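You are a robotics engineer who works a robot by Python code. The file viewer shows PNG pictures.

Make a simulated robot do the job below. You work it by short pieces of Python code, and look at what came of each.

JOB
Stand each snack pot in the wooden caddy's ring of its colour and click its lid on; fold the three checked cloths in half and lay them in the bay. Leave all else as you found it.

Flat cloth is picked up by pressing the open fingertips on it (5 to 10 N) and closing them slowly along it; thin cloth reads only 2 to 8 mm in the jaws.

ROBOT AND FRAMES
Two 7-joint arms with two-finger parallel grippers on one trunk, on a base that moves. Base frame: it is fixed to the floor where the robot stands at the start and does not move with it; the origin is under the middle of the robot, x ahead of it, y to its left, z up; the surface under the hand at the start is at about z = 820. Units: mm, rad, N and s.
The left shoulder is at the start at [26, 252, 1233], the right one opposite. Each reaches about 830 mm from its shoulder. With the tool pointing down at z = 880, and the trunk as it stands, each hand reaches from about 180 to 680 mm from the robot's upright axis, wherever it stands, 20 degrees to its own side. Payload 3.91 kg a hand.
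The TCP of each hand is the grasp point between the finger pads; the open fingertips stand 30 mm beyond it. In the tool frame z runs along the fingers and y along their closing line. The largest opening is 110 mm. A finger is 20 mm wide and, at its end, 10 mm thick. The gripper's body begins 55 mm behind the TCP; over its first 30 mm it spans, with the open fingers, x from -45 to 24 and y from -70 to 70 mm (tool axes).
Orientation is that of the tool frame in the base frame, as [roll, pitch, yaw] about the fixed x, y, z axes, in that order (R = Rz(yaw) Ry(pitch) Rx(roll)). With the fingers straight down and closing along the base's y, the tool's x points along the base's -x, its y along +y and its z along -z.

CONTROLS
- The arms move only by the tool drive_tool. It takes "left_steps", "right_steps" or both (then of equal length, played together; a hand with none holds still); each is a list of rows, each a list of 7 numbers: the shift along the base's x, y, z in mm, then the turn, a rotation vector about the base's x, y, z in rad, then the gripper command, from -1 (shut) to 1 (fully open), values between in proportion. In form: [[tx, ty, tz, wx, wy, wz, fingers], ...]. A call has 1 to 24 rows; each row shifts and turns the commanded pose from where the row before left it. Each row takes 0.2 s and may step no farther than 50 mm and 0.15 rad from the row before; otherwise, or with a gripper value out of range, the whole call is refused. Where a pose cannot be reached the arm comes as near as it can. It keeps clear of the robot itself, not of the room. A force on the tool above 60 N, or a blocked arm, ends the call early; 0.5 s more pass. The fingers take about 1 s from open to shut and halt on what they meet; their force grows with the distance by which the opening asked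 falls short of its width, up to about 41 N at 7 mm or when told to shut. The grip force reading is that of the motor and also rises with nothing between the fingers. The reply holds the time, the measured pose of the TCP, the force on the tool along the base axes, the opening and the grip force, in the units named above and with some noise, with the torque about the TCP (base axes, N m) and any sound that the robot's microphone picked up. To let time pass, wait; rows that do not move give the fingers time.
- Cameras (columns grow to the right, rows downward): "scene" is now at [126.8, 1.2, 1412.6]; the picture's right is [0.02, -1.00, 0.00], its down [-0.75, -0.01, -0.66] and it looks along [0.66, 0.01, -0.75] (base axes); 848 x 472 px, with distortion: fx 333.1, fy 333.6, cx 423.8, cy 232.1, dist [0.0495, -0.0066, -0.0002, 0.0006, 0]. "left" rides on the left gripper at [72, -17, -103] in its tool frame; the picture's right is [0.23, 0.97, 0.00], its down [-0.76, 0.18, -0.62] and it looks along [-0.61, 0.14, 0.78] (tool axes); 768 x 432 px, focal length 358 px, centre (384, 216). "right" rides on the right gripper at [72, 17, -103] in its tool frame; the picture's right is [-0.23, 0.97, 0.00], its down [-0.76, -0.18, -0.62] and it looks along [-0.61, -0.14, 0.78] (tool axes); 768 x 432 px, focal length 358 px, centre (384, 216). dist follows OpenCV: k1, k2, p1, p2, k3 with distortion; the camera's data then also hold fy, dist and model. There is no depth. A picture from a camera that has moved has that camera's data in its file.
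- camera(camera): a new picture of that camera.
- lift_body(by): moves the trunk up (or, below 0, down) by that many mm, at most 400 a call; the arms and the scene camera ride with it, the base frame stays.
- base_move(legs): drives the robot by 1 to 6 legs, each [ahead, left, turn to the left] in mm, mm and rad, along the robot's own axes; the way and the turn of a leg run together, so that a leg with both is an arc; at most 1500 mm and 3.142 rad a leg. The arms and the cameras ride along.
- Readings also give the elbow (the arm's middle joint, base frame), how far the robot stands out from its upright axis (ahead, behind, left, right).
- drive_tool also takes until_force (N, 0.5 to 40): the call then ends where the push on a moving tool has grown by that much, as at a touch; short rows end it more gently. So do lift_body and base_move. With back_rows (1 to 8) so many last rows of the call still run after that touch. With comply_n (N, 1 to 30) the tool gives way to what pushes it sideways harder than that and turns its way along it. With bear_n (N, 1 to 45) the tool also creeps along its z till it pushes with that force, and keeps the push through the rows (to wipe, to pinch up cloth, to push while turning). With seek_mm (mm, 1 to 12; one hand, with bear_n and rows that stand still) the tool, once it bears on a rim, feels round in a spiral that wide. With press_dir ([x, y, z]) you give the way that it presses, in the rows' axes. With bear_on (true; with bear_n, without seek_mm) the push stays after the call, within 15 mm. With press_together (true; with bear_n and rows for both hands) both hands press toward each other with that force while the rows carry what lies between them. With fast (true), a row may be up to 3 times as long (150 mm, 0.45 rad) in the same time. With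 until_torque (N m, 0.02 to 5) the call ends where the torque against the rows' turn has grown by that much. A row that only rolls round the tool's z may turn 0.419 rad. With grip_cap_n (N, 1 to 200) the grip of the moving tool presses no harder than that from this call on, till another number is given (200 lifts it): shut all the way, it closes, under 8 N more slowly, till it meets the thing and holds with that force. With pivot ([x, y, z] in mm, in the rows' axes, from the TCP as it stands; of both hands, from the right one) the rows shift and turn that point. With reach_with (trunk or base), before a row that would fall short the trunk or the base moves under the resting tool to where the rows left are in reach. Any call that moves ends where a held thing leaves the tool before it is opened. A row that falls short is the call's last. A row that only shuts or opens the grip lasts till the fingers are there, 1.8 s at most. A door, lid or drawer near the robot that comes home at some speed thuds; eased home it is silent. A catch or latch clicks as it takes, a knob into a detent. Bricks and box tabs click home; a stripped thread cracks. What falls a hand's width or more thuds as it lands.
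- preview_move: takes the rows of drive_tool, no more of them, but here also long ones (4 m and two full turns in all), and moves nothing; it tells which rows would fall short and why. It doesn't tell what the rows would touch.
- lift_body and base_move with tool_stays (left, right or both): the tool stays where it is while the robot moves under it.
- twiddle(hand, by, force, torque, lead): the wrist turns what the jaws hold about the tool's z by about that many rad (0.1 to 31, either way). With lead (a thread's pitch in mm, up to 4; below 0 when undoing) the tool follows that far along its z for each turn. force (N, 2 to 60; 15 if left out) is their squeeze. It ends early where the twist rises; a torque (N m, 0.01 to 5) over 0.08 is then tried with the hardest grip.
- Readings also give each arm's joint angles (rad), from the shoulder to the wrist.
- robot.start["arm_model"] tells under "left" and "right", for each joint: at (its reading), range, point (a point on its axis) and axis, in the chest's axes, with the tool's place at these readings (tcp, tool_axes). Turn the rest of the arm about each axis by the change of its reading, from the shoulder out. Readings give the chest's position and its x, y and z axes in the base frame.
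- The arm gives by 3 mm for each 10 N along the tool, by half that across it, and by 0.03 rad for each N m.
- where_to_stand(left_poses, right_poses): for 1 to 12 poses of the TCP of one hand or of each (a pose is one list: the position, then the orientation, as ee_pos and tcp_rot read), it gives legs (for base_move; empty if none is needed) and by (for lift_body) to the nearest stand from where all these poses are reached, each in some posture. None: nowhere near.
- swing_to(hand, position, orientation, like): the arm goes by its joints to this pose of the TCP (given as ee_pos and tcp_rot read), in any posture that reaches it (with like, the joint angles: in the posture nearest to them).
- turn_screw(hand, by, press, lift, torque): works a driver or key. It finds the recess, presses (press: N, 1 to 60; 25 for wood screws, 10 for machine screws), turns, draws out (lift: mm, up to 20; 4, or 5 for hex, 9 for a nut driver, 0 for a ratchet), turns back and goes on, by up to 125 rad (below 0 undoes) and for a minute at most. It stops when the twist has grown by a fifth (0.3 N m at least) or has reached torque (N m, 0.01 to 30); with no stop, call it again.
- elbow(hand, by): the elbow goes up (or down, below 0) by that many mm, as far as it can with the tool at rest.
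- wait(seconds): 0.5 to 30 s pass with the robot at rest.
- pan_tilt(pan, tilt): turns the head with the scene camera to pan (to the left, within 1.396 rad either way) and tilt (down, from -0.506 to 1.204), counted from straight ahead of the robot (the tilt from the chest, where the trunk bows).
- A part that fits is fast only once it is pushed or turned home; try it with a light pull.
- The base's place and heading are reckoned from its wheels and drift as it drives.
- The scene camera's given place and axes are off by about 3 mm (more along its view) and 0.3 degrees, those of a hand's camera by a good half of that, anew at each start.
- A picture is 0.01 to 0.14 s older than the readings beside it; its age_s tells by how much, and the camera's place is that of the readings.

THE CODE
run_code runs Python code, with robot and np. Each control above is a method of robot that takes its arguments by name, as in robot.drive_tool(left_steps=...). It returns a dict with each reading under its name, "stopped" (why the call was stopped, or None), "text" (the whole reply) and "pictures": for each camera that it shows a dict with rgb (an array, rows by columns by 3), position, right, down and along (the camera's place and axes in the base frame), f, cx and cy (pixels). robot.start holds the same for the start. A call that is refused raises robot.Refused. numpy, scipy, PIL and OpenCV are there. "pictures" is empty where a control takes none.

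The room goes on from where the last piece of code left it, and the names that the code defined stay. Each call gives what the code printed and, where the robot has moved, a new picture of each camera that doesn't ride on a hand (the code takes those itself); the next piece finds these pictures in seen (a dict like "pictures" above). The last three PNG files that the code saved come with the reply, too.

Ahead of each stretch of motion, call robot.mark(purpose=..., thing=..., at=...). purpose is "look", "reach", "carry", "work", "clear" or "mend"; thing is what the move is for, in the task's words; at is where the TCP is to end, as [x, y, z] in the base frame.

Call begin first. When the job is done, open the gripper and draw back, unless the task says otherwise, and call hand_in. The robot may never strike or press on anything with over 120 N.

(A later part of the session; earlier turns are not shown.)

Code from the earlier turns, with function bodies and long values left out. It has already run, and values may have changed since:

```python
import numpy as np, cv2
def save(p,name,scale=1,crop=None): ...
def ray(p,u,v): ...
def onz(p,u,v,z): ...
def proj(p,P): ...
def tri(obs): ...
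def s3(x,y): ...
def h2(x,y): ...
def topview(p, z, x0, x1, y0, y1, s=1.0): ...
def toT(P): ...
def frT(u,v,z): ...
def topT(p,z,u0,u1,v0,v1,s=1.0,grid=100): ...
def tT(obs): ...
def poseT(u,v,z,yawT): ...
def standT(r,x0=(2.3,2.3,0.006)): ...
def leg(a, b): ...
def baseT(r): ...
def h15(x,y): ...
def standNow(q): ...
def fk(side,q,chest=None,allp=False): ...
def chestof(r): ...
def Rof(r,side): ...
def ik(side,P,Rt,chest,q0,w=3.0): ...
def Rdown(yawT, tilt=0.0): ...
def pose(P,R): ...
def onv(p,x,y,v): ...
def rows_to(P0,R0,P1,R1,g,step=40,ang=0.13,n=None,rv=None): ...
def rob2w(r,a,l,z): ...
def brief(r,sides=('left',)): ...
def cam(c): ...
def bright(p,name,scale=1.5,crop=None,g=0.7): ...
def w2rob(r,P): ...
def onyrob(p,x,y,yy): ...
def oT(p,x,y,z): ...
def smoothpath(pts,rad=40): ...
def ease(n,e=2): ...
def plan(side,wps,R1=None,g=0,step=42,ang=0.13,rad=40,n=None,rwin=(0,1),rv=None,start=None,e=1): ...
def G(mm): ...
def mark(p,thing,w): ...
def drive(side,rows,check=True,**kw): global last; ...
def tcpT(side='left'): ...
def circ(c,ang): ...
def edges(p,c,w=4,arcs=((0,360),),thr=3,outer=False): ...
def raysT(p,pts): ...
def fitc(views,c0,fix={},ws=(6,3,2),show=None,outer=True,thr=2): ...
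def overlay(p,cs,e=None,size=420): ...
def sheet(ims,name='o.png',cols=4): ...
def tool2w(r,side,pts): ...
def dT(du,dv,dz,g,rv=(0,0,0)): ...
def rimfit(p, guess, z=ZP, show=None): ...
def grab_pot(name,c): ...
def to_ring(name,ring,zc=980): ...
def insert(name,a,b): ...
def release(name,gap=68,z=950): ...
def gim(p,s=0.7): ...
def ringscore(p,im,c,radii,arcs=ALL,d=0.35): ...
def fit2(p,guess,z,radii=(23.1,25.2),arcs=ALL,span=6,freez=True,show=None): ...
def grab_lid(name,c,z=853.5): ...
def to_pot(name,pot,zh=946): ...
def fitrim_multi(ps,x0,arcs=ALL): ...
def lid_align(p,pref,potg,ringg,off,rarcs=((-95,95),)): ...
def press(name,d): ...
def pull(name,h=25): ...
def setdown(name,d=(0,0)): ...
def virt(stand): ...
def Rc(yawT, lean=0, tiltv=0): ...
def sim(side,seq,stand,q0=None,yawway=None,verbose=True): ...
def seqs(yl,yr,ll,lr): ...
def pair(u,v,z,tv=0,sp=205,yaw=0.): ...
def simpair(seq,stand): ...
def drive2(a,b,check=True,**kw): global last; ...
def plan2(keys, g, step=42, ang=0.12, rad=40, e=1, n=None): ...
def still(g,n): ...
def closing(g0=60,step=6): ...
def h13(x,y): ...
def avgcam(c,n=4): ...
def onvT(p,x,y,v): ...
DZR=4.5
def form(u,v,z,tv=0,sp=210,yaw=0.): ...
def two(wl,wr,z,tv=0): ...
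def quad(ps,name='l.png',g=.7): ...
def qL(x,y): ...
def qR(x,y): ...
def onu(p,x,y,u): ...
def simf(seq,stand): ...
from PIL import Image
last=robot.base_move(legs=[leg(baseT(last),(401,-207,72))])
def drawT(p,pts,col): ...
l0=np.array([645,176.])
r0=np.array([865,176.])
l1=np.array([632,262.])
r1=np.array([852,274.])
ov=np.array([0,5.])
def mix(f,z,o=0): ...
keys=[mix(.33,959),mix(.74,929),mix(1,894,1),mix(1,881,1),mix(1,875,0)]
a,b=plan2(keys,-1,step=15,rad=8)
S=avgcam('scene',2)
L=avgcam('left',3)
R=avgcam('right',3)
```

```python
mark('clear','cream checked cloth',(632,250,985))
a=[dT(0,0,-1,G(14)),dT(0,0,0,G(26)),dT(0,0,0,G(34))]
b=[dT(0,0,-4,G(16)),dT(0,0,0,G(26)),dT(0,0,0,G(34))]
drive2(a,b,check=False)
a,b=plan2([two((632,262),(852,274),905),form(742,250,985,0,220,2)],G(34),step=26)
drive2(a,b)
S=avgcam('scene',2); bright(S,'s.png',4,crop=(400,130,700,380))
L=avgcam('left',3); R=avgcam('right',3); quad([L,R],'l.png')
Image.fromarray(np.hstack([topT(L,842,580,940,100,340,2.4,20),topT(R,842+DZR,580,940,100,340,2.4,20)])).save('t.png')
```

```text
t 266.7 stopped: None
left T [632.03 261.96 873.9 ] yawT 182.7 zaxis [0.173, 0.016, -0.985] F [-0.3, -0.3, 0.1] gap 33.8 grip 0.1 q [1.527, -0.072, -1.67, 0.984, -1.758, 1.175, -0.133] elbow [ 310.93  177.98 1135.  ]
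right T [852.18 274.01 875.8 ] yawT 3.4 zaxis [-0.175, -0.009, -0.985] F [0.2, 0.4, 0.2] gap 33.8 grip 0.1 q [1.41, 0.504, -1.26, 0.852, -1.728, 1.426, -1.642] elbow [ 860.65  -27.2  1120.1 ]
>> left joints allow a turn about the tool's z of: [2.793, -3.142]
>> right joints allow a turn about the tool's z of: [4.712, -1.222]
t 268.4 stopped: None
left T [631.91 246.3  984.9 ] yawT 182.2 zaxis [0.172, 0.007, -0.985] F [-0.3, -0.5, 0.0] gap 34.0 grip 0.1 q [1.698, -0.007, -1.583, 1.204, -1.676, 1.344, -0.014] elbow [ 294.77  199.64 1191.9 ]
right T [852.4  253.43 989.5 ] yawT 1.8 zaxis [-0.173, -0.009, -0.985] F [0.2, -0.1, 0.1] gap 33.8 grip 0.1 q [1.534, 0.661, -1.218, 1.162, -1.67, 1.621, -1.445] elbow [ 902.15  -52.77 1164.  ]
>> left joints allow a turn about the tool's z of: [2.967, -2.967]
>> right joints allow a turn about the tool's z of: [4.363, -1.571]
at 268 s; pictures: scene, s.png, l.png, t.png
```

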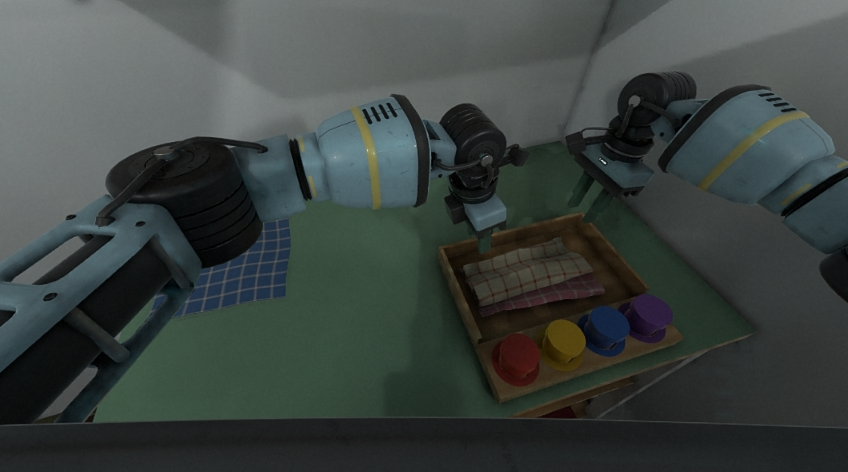

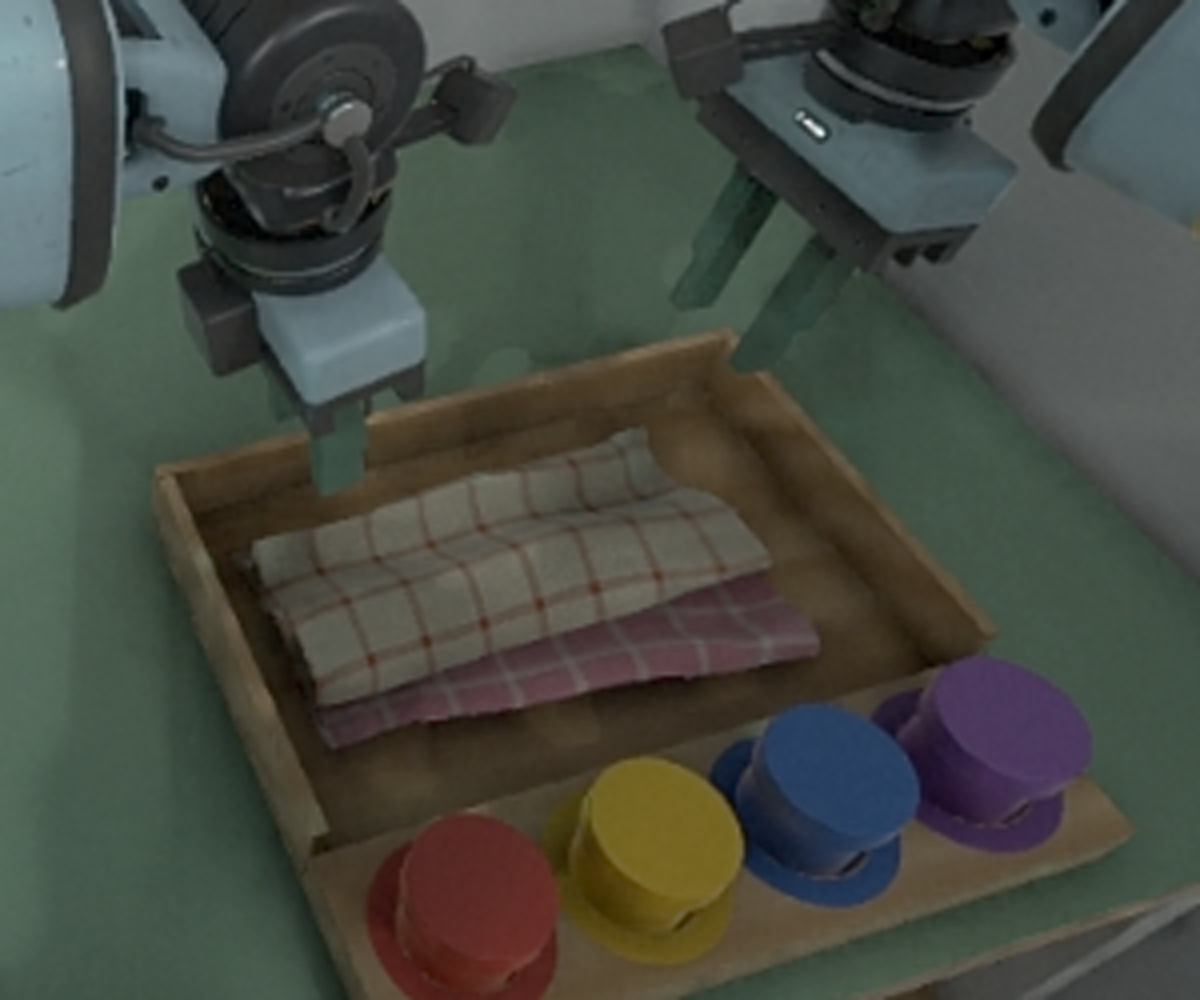

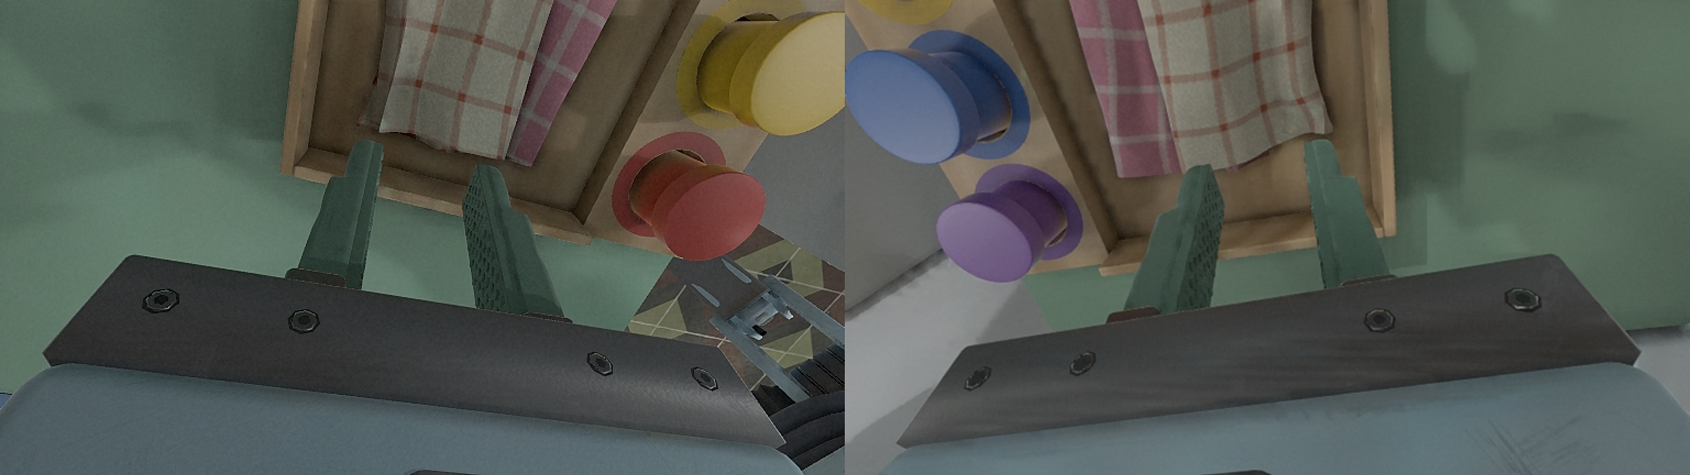

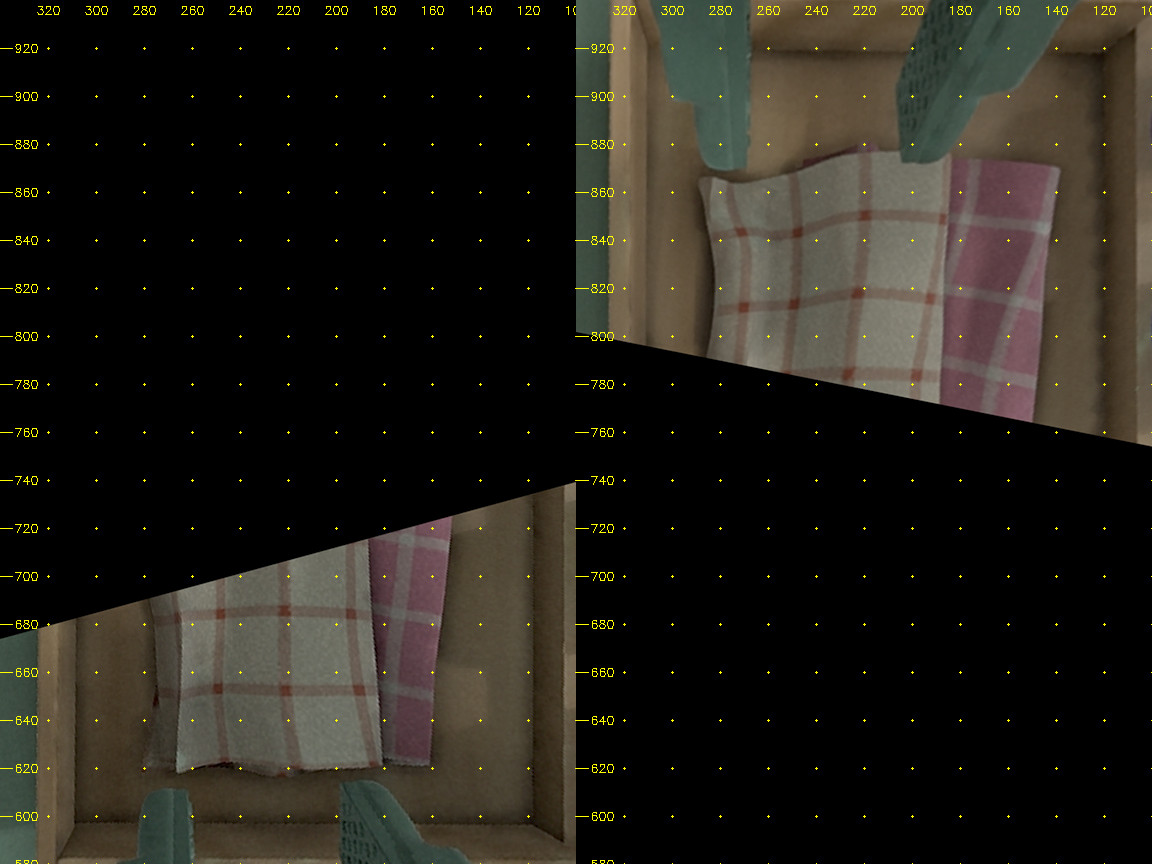

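```python
seq=[form(160,357,950,0,222,-3),form(146,357,852,0,222,-3),form(150,400,960,3,220,-2),form(170,340,1080,5,220),form(250,290,1140,6,220,15)]
for st in [(330,-195,98),(280,-195,95)]:
    print(st); simf(seq,st)
```

```text
(330, -195, 98)
l (np.float64(49.15212164224231), np.float64(362.80929114296674), 950) [1.64, 0.48, -1.53, 1.06, -1.52, 1.39, -1.2] err 0.0 elbow [ -88.   77. 1177.]
l (np.float64(35.15212164224231), np.float64(362.80929114296674), 852) [1.49, 0.4, -1.56, 0.85, -1.55, 1.24, -1.35] err 0.0 elbow [ -64.   77. 1130.]
l (np.float64(40.06700902789946), np.float64(403.8389446372751), 960) [1.66, 0.37, -1.52, 0.81, -1.52, 1.37, -1.33] err 0.0 elbow [ -56.   95. 1182.]
l (np.float64(60.0), np.float64(340.0), 1080) [1.82, 0.61, -1.47, 1.37, -1.49, 1.5, -0.96] err 0.1 elbow [-126.   57. 1237.]
l (np.float64(143.7481591082025), np.float64(261.52990503872275), 1140) [1.94, 0.62, -1.45, 1.77, -1.49, 1.54, -0.29] err 0.0 elbow [-127.   53. 1271.]
r (np.float64(270.8478783577577), np.float64(351.19070885703326), 954.5) [1.49, 0.17, -1.29, 1.18, -1.88, 1.48, -0.43] err 0.0 elbow [ 563.  182. 1131.]
r (np.float64(256.8478783577577), np.float64(351.19070885703326), 856.5) [1.37, 0.07, -1.35, 0.96, -1.95, 1.3, -0.53] err 0.0 elbow [ 531.  163. 1092.]
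r (np.float64(259.9329909721005), np.float64(396.1610553627249), 964.5) [1.55, 0.06, -1.29, 0.92, -1.89, 1.44, -0.6] err 0.0 elbow [ 526.  183. 1151.]
r (np.float64(280.0), np.float64(340.0), 1084.5) [1.66, 0.23, -1.21, 1.37, -1.81, 1.66, -0.36] err 0.0 elbow [ 582.  195. 1192.]
r (np.float64(356.25184089179754), np.float64(318.47009496127725), 1144.5) [1.71, 0.44, -1.12, 1.59, -1.66, 1.77, -0.59] err 0.0 elbow [ 652.  189. 1212.]
every row is in reach
(280, -195, 95)
l (np.float64(49.15212164224231), np.float64(362.80929114296674), 950) [1.64, 0.5, -1.55, 1.18, -1.54, 1.36, -1.05] err 0.0 elbow [-129.   95. 1177.]
l (np.float64(35.15212164224231), np.float64(362.80929114296674), 852) [1.49, 0.44, -1.58, 1.0, -1.58, 1.22, -1.18] err 0.0 elbow [-111.   92. 1130.]
l (np.float64(40.06700902789946), np.float64(403.8389446372751), 960) [1.65, 0.41, -1.53, 0.96, -1.54, 1.35, -1.17] err 0.0 elbow [-103.  109. 1182.]
l (np.float64(60.0), np.float64(340.0), 1080) [1.83, 0.61, -1.48, 1.45, -1.51, 1.48, -0.82] err 0.0 elbow [-161.   81. 1237.]
l (np.float64(143.7481591082025), np.float64(261.52990503872275), 1140) [1.95, 0.57, -1.45, 1.8, -1.5, 1.54, -0.16] err 0.0 elbow [-149.   86. 1274.]
r (np.float64(270.8478783577577), np.float64(351.19070885703326), 954.5) [1.48, 0.23, -1.29, 1.24, -1.87, 1.49, -0.49] err 0.0 elbow [ 553.  168. 1130.]
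r (np.float64(256.8478783577577), np.float64(351.19070885703326), 856.5) [1.36, 0.14, -1.35, 1.04, -1.94, 1.32, -0.58] err 0.0 elbow [ 523.  153. 1090.]
r (np.float64(259.9329909721005), np.float64(396.1610553627249), 964.5) [1.54, 0.13, -1.28, 0.99, -1.88, 1.45, -0.64] err 0.0 elbow [ 517.  173. 1147.]
r (np.float64(280.0), np.float64(340.0), 1084.5) [1.65, 0.3, -1.21, 1.43, -1.79, 1.66, -0.42] err 0.0 elbow [ 573.  179. 1190.]
r (np.float64(356.25184089179754), np.float64(318.47009496127725), 1144.5) [1.71, 0.5, -1.11, 1.6, -1.63, 1.78, -0.68] err 0.0 elbow [ 640.  166. 1211.]
every row is in reach
at 268 s; pictures: scene
```

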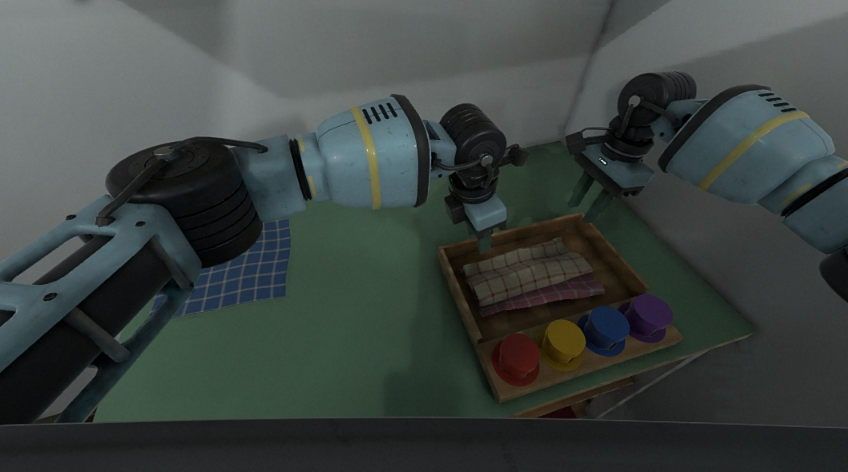

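```python
mark('reach','blue checked cloth',(35,363,852))
last=robot.base_move(legs=[leg(baseT(last),(330,-196,98))]); brief(last,('left','right')); print(baseT(last))
a,b=plan2([form(160,357,950,0,222,-3),form(147,357,915,0,222,-3.5)],G(40),step=46)
print(len(a)); drive2(a,b)
L=avgcam('left',3); R=avgcam('right',3); quad([L,R],'l.png')
Image.fromarray(np.hstack([topT(L,821,-40,320,280,480,2.2,20),topT(R,821+DZR,-40,320,280,480,2.2,20)])).save('t.png')
```

```text
t 269.9 stopped: None
left T [347.74 309.4  984.9 ] yawT 207.6 zaxis [0.156, 0.08, -0.985] F [-0.4, -0.4, -0.1] gap 34.0 grip 0.0 q [1.696, -0.005, -1.583, 1.204, -1.676, 1.342, -0.016] elbow [  63.91  122.84 1192.1 ]
right T [542.98 410.02 989.8 ] yawT 27.2 zaxis [-0.15, -0.084, -0.985] F [0.0, 0.1, 0.3] gap 33.8 grip 0.0 q [1.534, 0.66, -1.22, 1.161, -1.672, 1.623, -1.445] elbow [ 720.55  155.01 1163.9 ]
(np.float64(332.6689922525615), np.float64(-202.01285007064573), np.float64(98.07527409093873))
9
t 272.2 stopped: None
left T [ 37.75 363.84 915.3 ] yawT 176.4 zaxis [0.175, -0.009, -0.985] F [-0.2, -0.7, -0.2] gap 40.0 grip 0.1 q [1.58, 0.457, -1.534, 0.974, -1.538, 1.34, -1.281] elbow [ -82.33   75.72 1160.  ]
right T [259.31 350.95 919.8 ] yawT 356.5 zaxis [-0.17, 0.011, -0.985] F [0.3, 0.2, 0.3] gap 39.8 grip 0.0 q [1.454, 0.12, -1.328, 1.082, -1.904, 1.414, -0.459] elbow [ 545.29  173.51 1120.  ]
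>> left joints allow a turn about the tool's z of: [1.571, -4.189]
>> right joints allow a turn about the tool's z of: [3.84, -2.443]
at 272 s; pictures: scene, l.png, t.png
```

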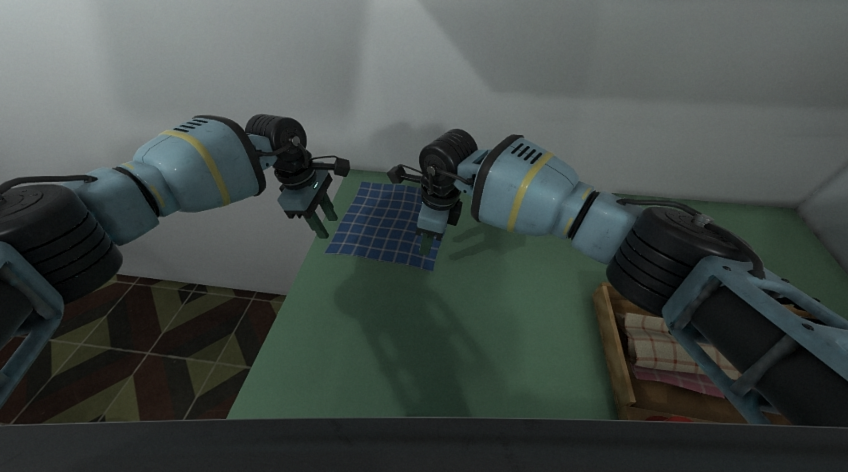

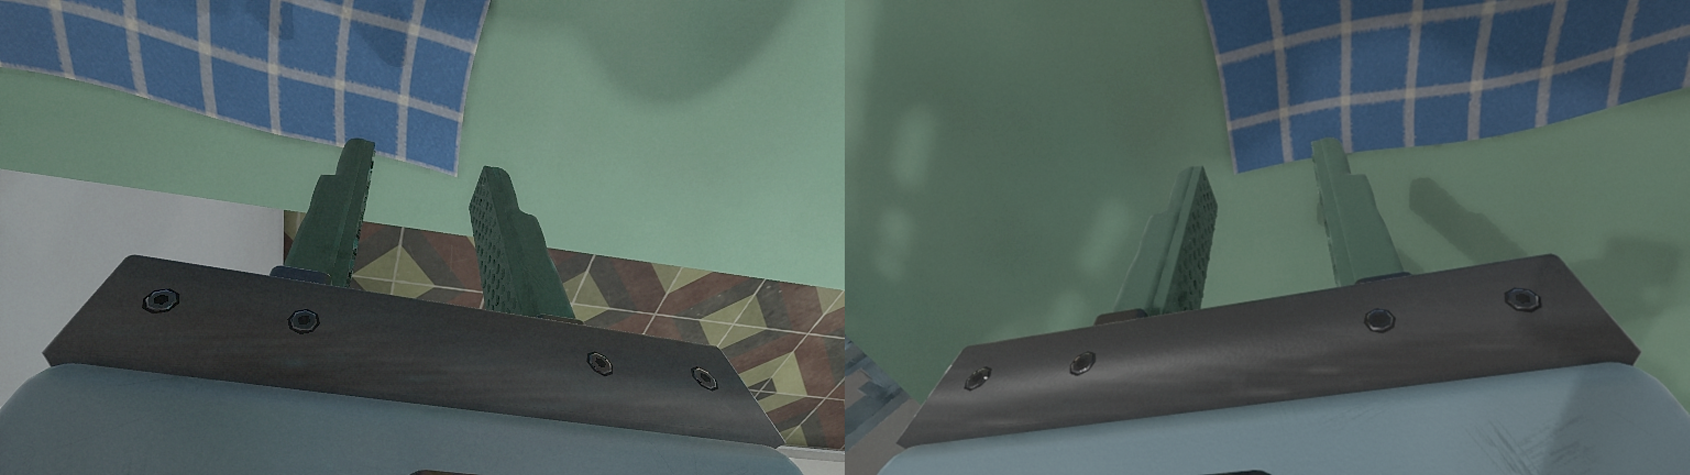

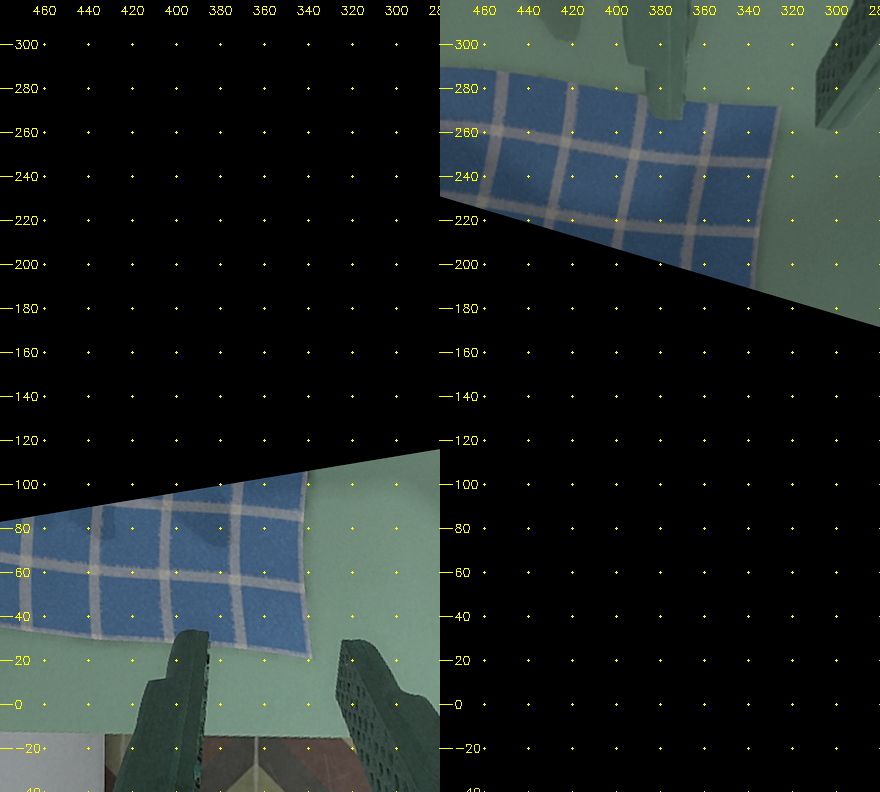

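```python
wl=(36.5,365); wr=(260,352.5)
a,b=plan2([two(wl,wr,858.5)],G(40),step=24)
drive2(a,b)
mark('work','blue checked cloth',(36.5,365,852))
drive2(still(G(40),5),still(G(40),5),check=False,bear_n=7)
rows=[[0,0,0,0,0,0,float(g)] for g in (G(31),G(22),G(13),-1)]
drive2(rows,rows,check=False,bear_n=7)
L=cam('left'); R=cam('right'); quad([L,R],'l.png')
```

```text
t 273.4 stopped: None
left T [ 36.19 365.05 858.4 ] yawT 177.0 zaxis [0.166, -0.009, -0.986] F [0.0, -0.5, 0.1] gap 40.0 grip 0.0 q [1.497, 0.389, -1.546, 0.833, -1.559, 1.26, -1.349] elbow [ -60.4    77.67 1131.9 ]
right T [259.71 351.86 862.6 ] yawT 356.5 zaxis [-0.17, 0.011, -0.985] F [0.4, 0.2, 0.2] gap 39.8 grip 0.1 q [1.382, 0.082, -1.361, 0.963, -1.934, 1.309, -0.527] elbow [ 533.14  163.19 1097.  ]
>> left joints allow a turn about the tool's z of: [1.571, -4.363]
>> right joints allow a turn about the tool's z of: [3.665, -2.443]
t 274.6 stopped: None
left T [ 36.   364.98 855.2 ] yawT 177.0 zaxis [0.163, -0.01, -0.987] F [-2.0, 0.5, 7.1] gap 40.0 grip 0.1 q [1.491, 0.379, -1.546, 0.812, -1.559, 1.257, -1.36] elbow [ -57.52   78.82 1130.  ]
right T [258.91 351.43 857.5 ] yawT 356.8 zaxis [-0.172, 0.017, -0.985] F [2.9, -1.0, 9.1] gap 39.8 grip 0.0 q [1.375, 0.075, -1.365, 0.949, -1.939, 1.293, -0.538] elbow [ 531.78  161.47 1095.1 ]
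>> left joints allow a turn about the tool's z of: [1.571, -4.363]
>> right joints allow a turn about the tool's z of: [3.665, -2.443]
t 281.0 stopped: None
left T [ 36.37 364.05 856.5 ] yawT 176.9 zaxis [0.176, -0.009, -0.984] F [-0.9, -1.4, 6.8] gap 1.8 grip 40.8 q [1.491, 0.387, -1.541, 0.824, -1.552, 1.257, -1.361] elbow [ -60.31   77.71 1130.9 ]
right T [257.01 351.87 857.9 ] yawT 357.0 zaxis [-0.181, 0.016, -0.983] F [0.2, 2.4, 7.1] gap 2.4 grip 6.8 q [1.375, 0.075, -1.363, 0.948, -1.936, 1.288, -0.543] elbow [ 531.25  162.55 1095.1 ]
>> left joints allow a turn about the tool's z of: [1.571, -4.363]
>> right joints allow a turn about the tool's z of: [3.665, -2.443]
at 281 s; pictures: scene, l.png
```

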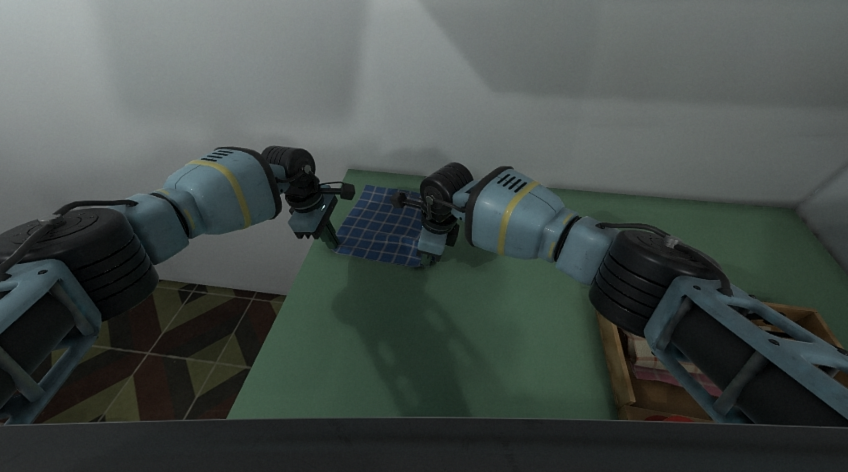

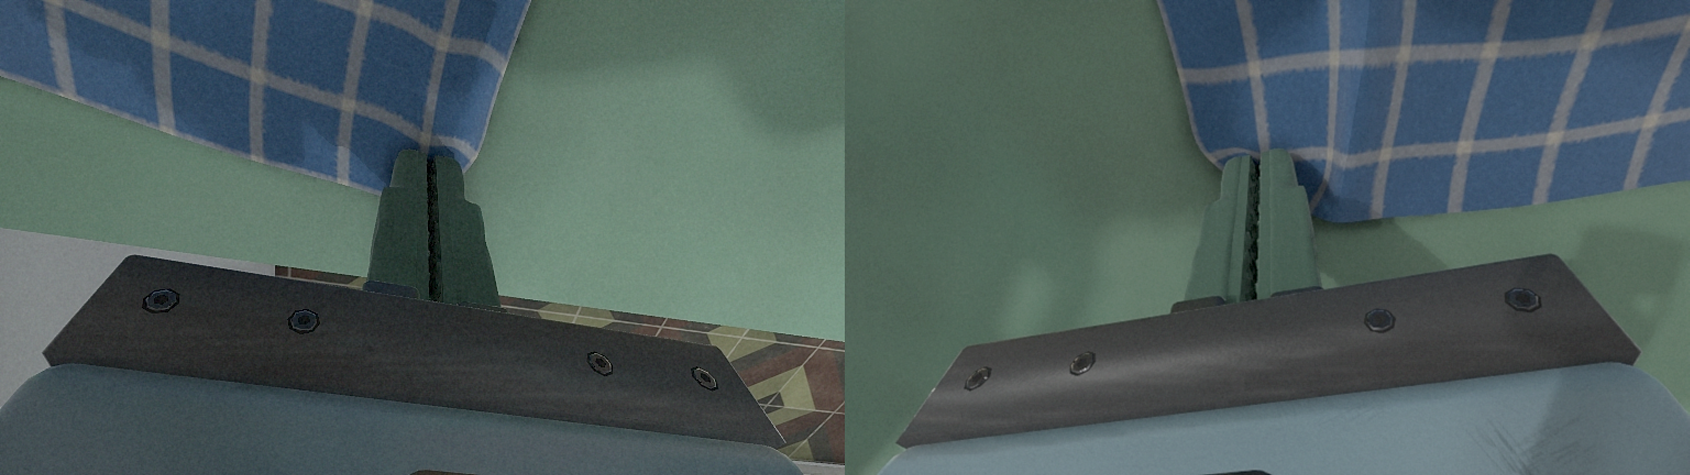

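```python
mark('carry','blue checked cloth',(40,340,1080))
a,b=plan2([form(147.5,361,885,0,220,-3.2)],-1,step=14)
drive2(a,b)
L=avgcam('left',2); R=avgcam('right',2); quad([L,R],'l.png')
```

```text
t 282.2 stopped: None
left T [ 38.96 368.63 881.7 ] yawT 177.0 zaxis [0.175, -0.009, -0.985] F [1.5, -1.3, -0.2] gap 1.8 grip 41.2 q [1.531, 0.401, -1.536, 0.866, -1.548, 1.295, -1.33] elbow [ -65.35   79.04 1142.9 ]
right T [257.93 355.24 886.6 ] yawT 356.9 zaxis [-0.172, 0.004, -0.985] F [-1.2, 1.2, 0.1] gap 2.4 grip 6.1 q [1.419, 0.087, -1.351, 0.984, -1.909, 1.349, -0.522] elbow [ 534.36  167.98 1108.9 ]
>> left joints allow a turn about the tool's z of: [1.571, -4.363]
>> right joints allow a turn about the tool's z of: [3.665, -2.443]
at 282 s; pictures: scene, l.png
```

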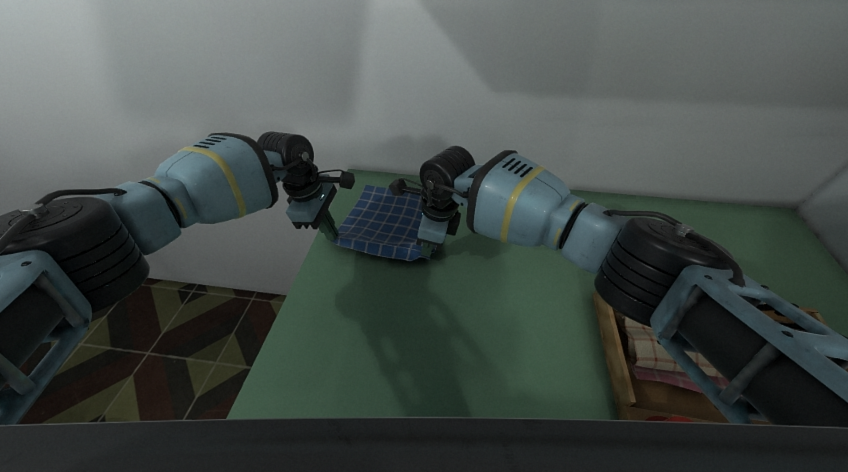

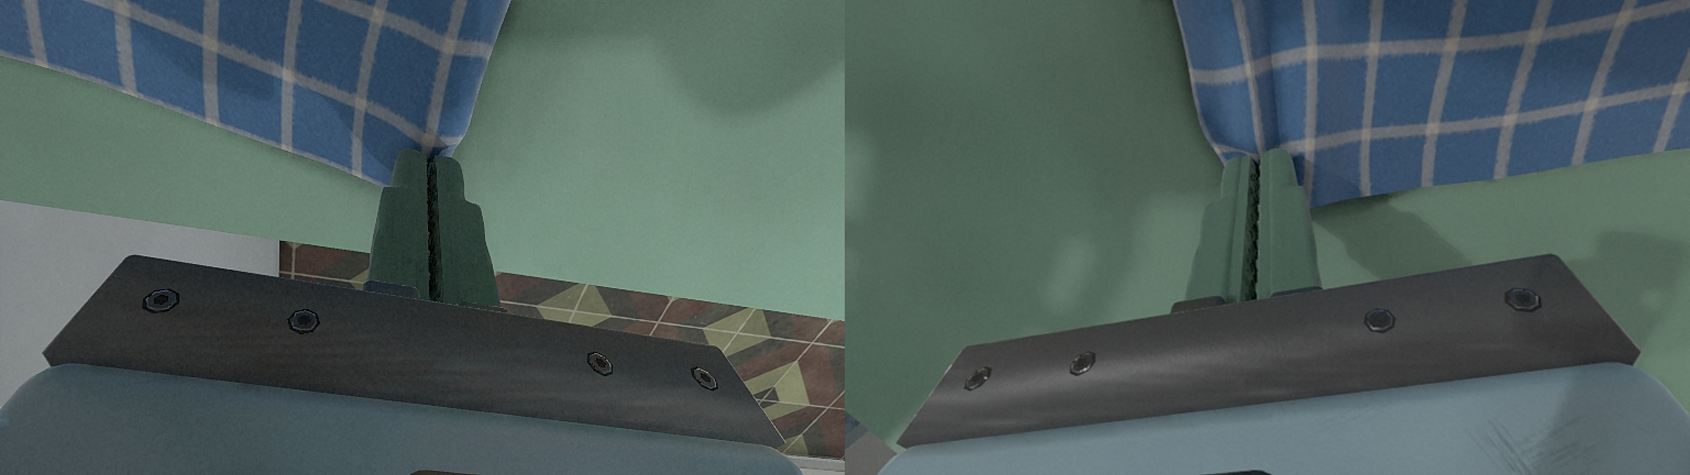

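```python
mark('carry','blue checked cloth',(272,222,1140))
keys=[form(150,392,970,2,215,-2.5),form(180,345,1090,4,215,2),form(260,295,1135,4,215,14),form(369,269,1140,3,215,26.1)]
a,b=plan2(keys,-1,step=28,rad=50)
print(len(a)); drive2(a,b)
S=avgcam('scene',2); bright(S,'s.png',4,crop=(340,130,640,380))
L=cam('left'); R=cam('right'); quad([L,R],'l.png')
```

```text
18
t 286.4 stopped: None
left T [ 272.12  221.41 1139.7 ] yawT 205.3 zaxis [0.127, 0.113, -0.985] F [0.3, -0.4, -0.3] gap 1.8 grip 41.2 q [1.962, 0.316, -1.449, 1.77, -1.484, 1.555, 0.204] elbow [ -40.12   99.73 1280.  ]
right T [ 466.51  316.31 1143.2 ] yawT 26.4 zaxis [-0.178, -0.03, -0.984] F [-0.3, 0.7, 0.0] gap 2.4 grip 6.2 q [1.733, 0.714, -1.147, 1.656, -1.492, 1.799, -0.934] elbow [ 735.35  155.41 1220.1 ]
>> left joints allow a turn about the tool's z of: [3.142, -2.793]
>> right joints allow a turn about the tool's z of: [3.84, -1.92]
at 289 s; pictures: scene, s.png, l.png
```

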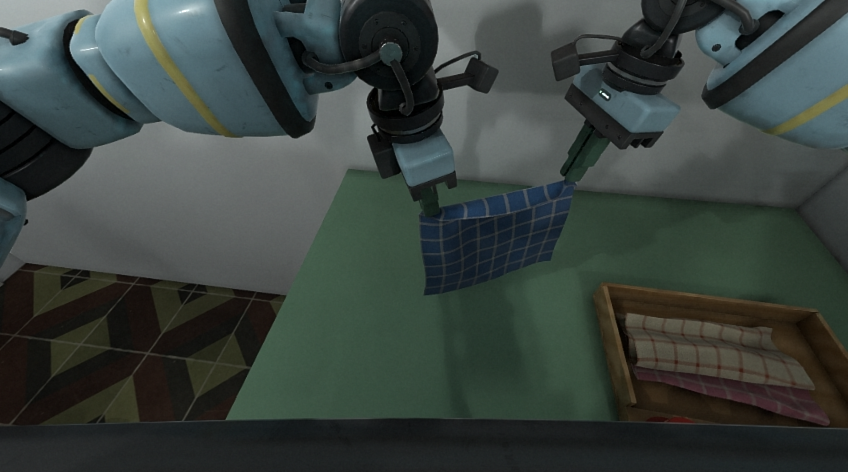

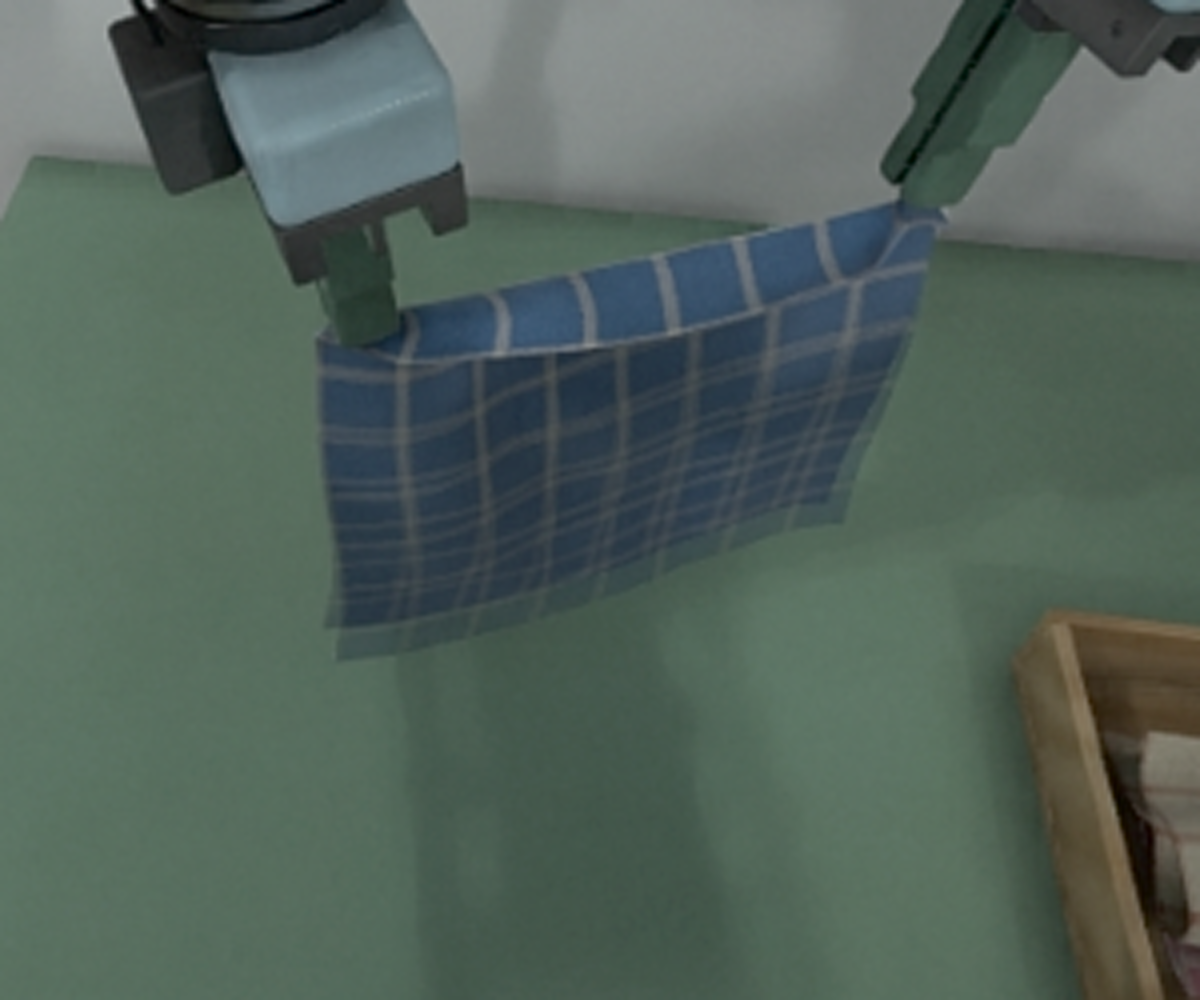

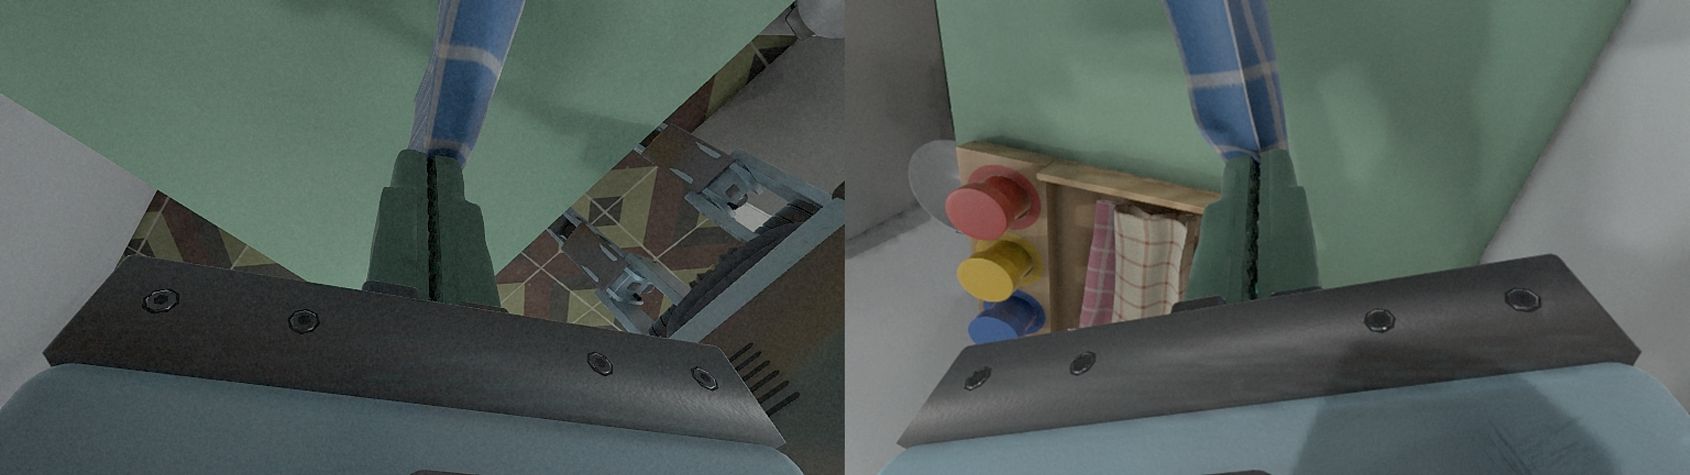

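```python
import time
tl=np.array(last['left_ee_pos'])+30*Rof(last,'left')[:,2]; tr=np.array(last['right_ee_pos'])+30*Rof(last,'right')[:,2]
print(toT(tl),toT(tr))
ims=[]
for i in range(4):
    S=cam('scene'); ims.append(cv2.resize(S['rgb'][170:320,400:600],None,fx=4,fy=4,interpolation=cv2.INTER_CUBIC))
bright(dict(rgb=np.vstack([np.hstack(ims[:2]),np.hstack(ims[2:])])),'s.png',1.0)
for z in (870,880,890): print(z,oT(S,423,290,z),oT(S,550,258,z))
```

```text
[ 275.93  224.79 1110.14] [ 461.16  315.41 1113.69]
870 [266.27 253.13 870.  ] [507.81 362.69 870.  ]
880 [267.15 247.08 880.  ] [504.22 354.61 880.  ]
890 [268.03 241.03 890.  ] [500.63 346.53 890.  ]
at 289 s; pictures: s.png
```

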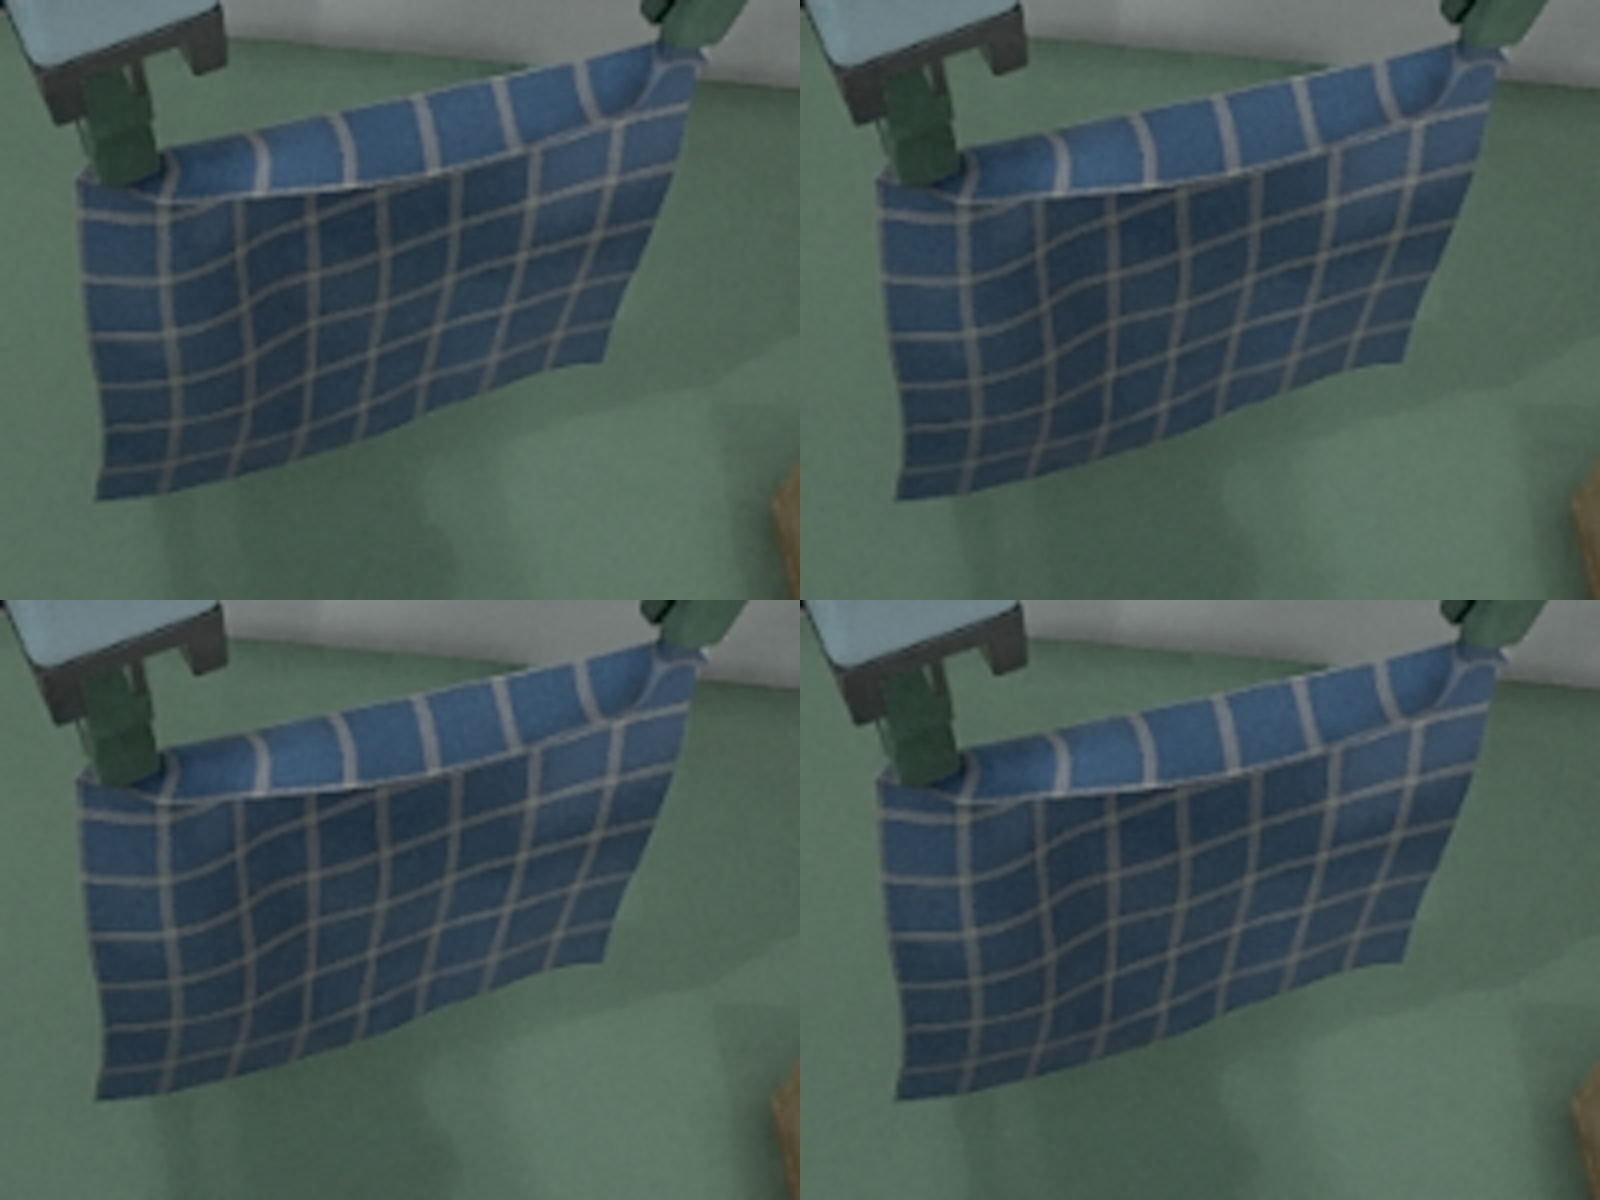

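```python
mark('carry','blue checked cloth',(532,200,1140))
last=robot.base_move(legs=[leg(baseT(last),(400,-208,72))]); brief(last,('left','right')); print(baseT(last))
S=cam('scene'); bright(S,'s.png',4,crop=(380,130,700,400))
L=cam('left'); R=cam('right'); quad([L,R],'l.png')
Image.fromarray(np.hstack([topT(L,868,520,1000,20,380,1.6,50),topT(R,868+DZR,520,1000,20,380,1.6,50)])).save('t.png')
```

```text
t 291.0 stopped: None
left T [ 520.29  201.99 1139.5 ] yawT 180.5 zaxis [0.165, 0.049, -0.985] F [0.1, -0.6, -0.5] gap 1.8 grip 41.3 q [1.962, 0.318, -1.449, 1.77, -1.485, 1.553, 0.204] elbow [ 185.57  222.8  1279.8 ]
right T [ 736.69  206.42 1143.5 ] yawT 1.6 zaxis [-0.173, 0.048, -0.984] F [0.3, 0.2, 0.2] gap 2.4 grip 6.3 q [1.733, 0.712, -1.147, 1.655, -1.492, 1.799, -0.932] elbow [ 912.82  -52.83 1220.  ]
(np.float64(396.54660952627967), np.float64(-202.96153939407415), np.float64(73.15161000274793))
at 294 s; pictures: scene, s.png, l.png, t.png
```

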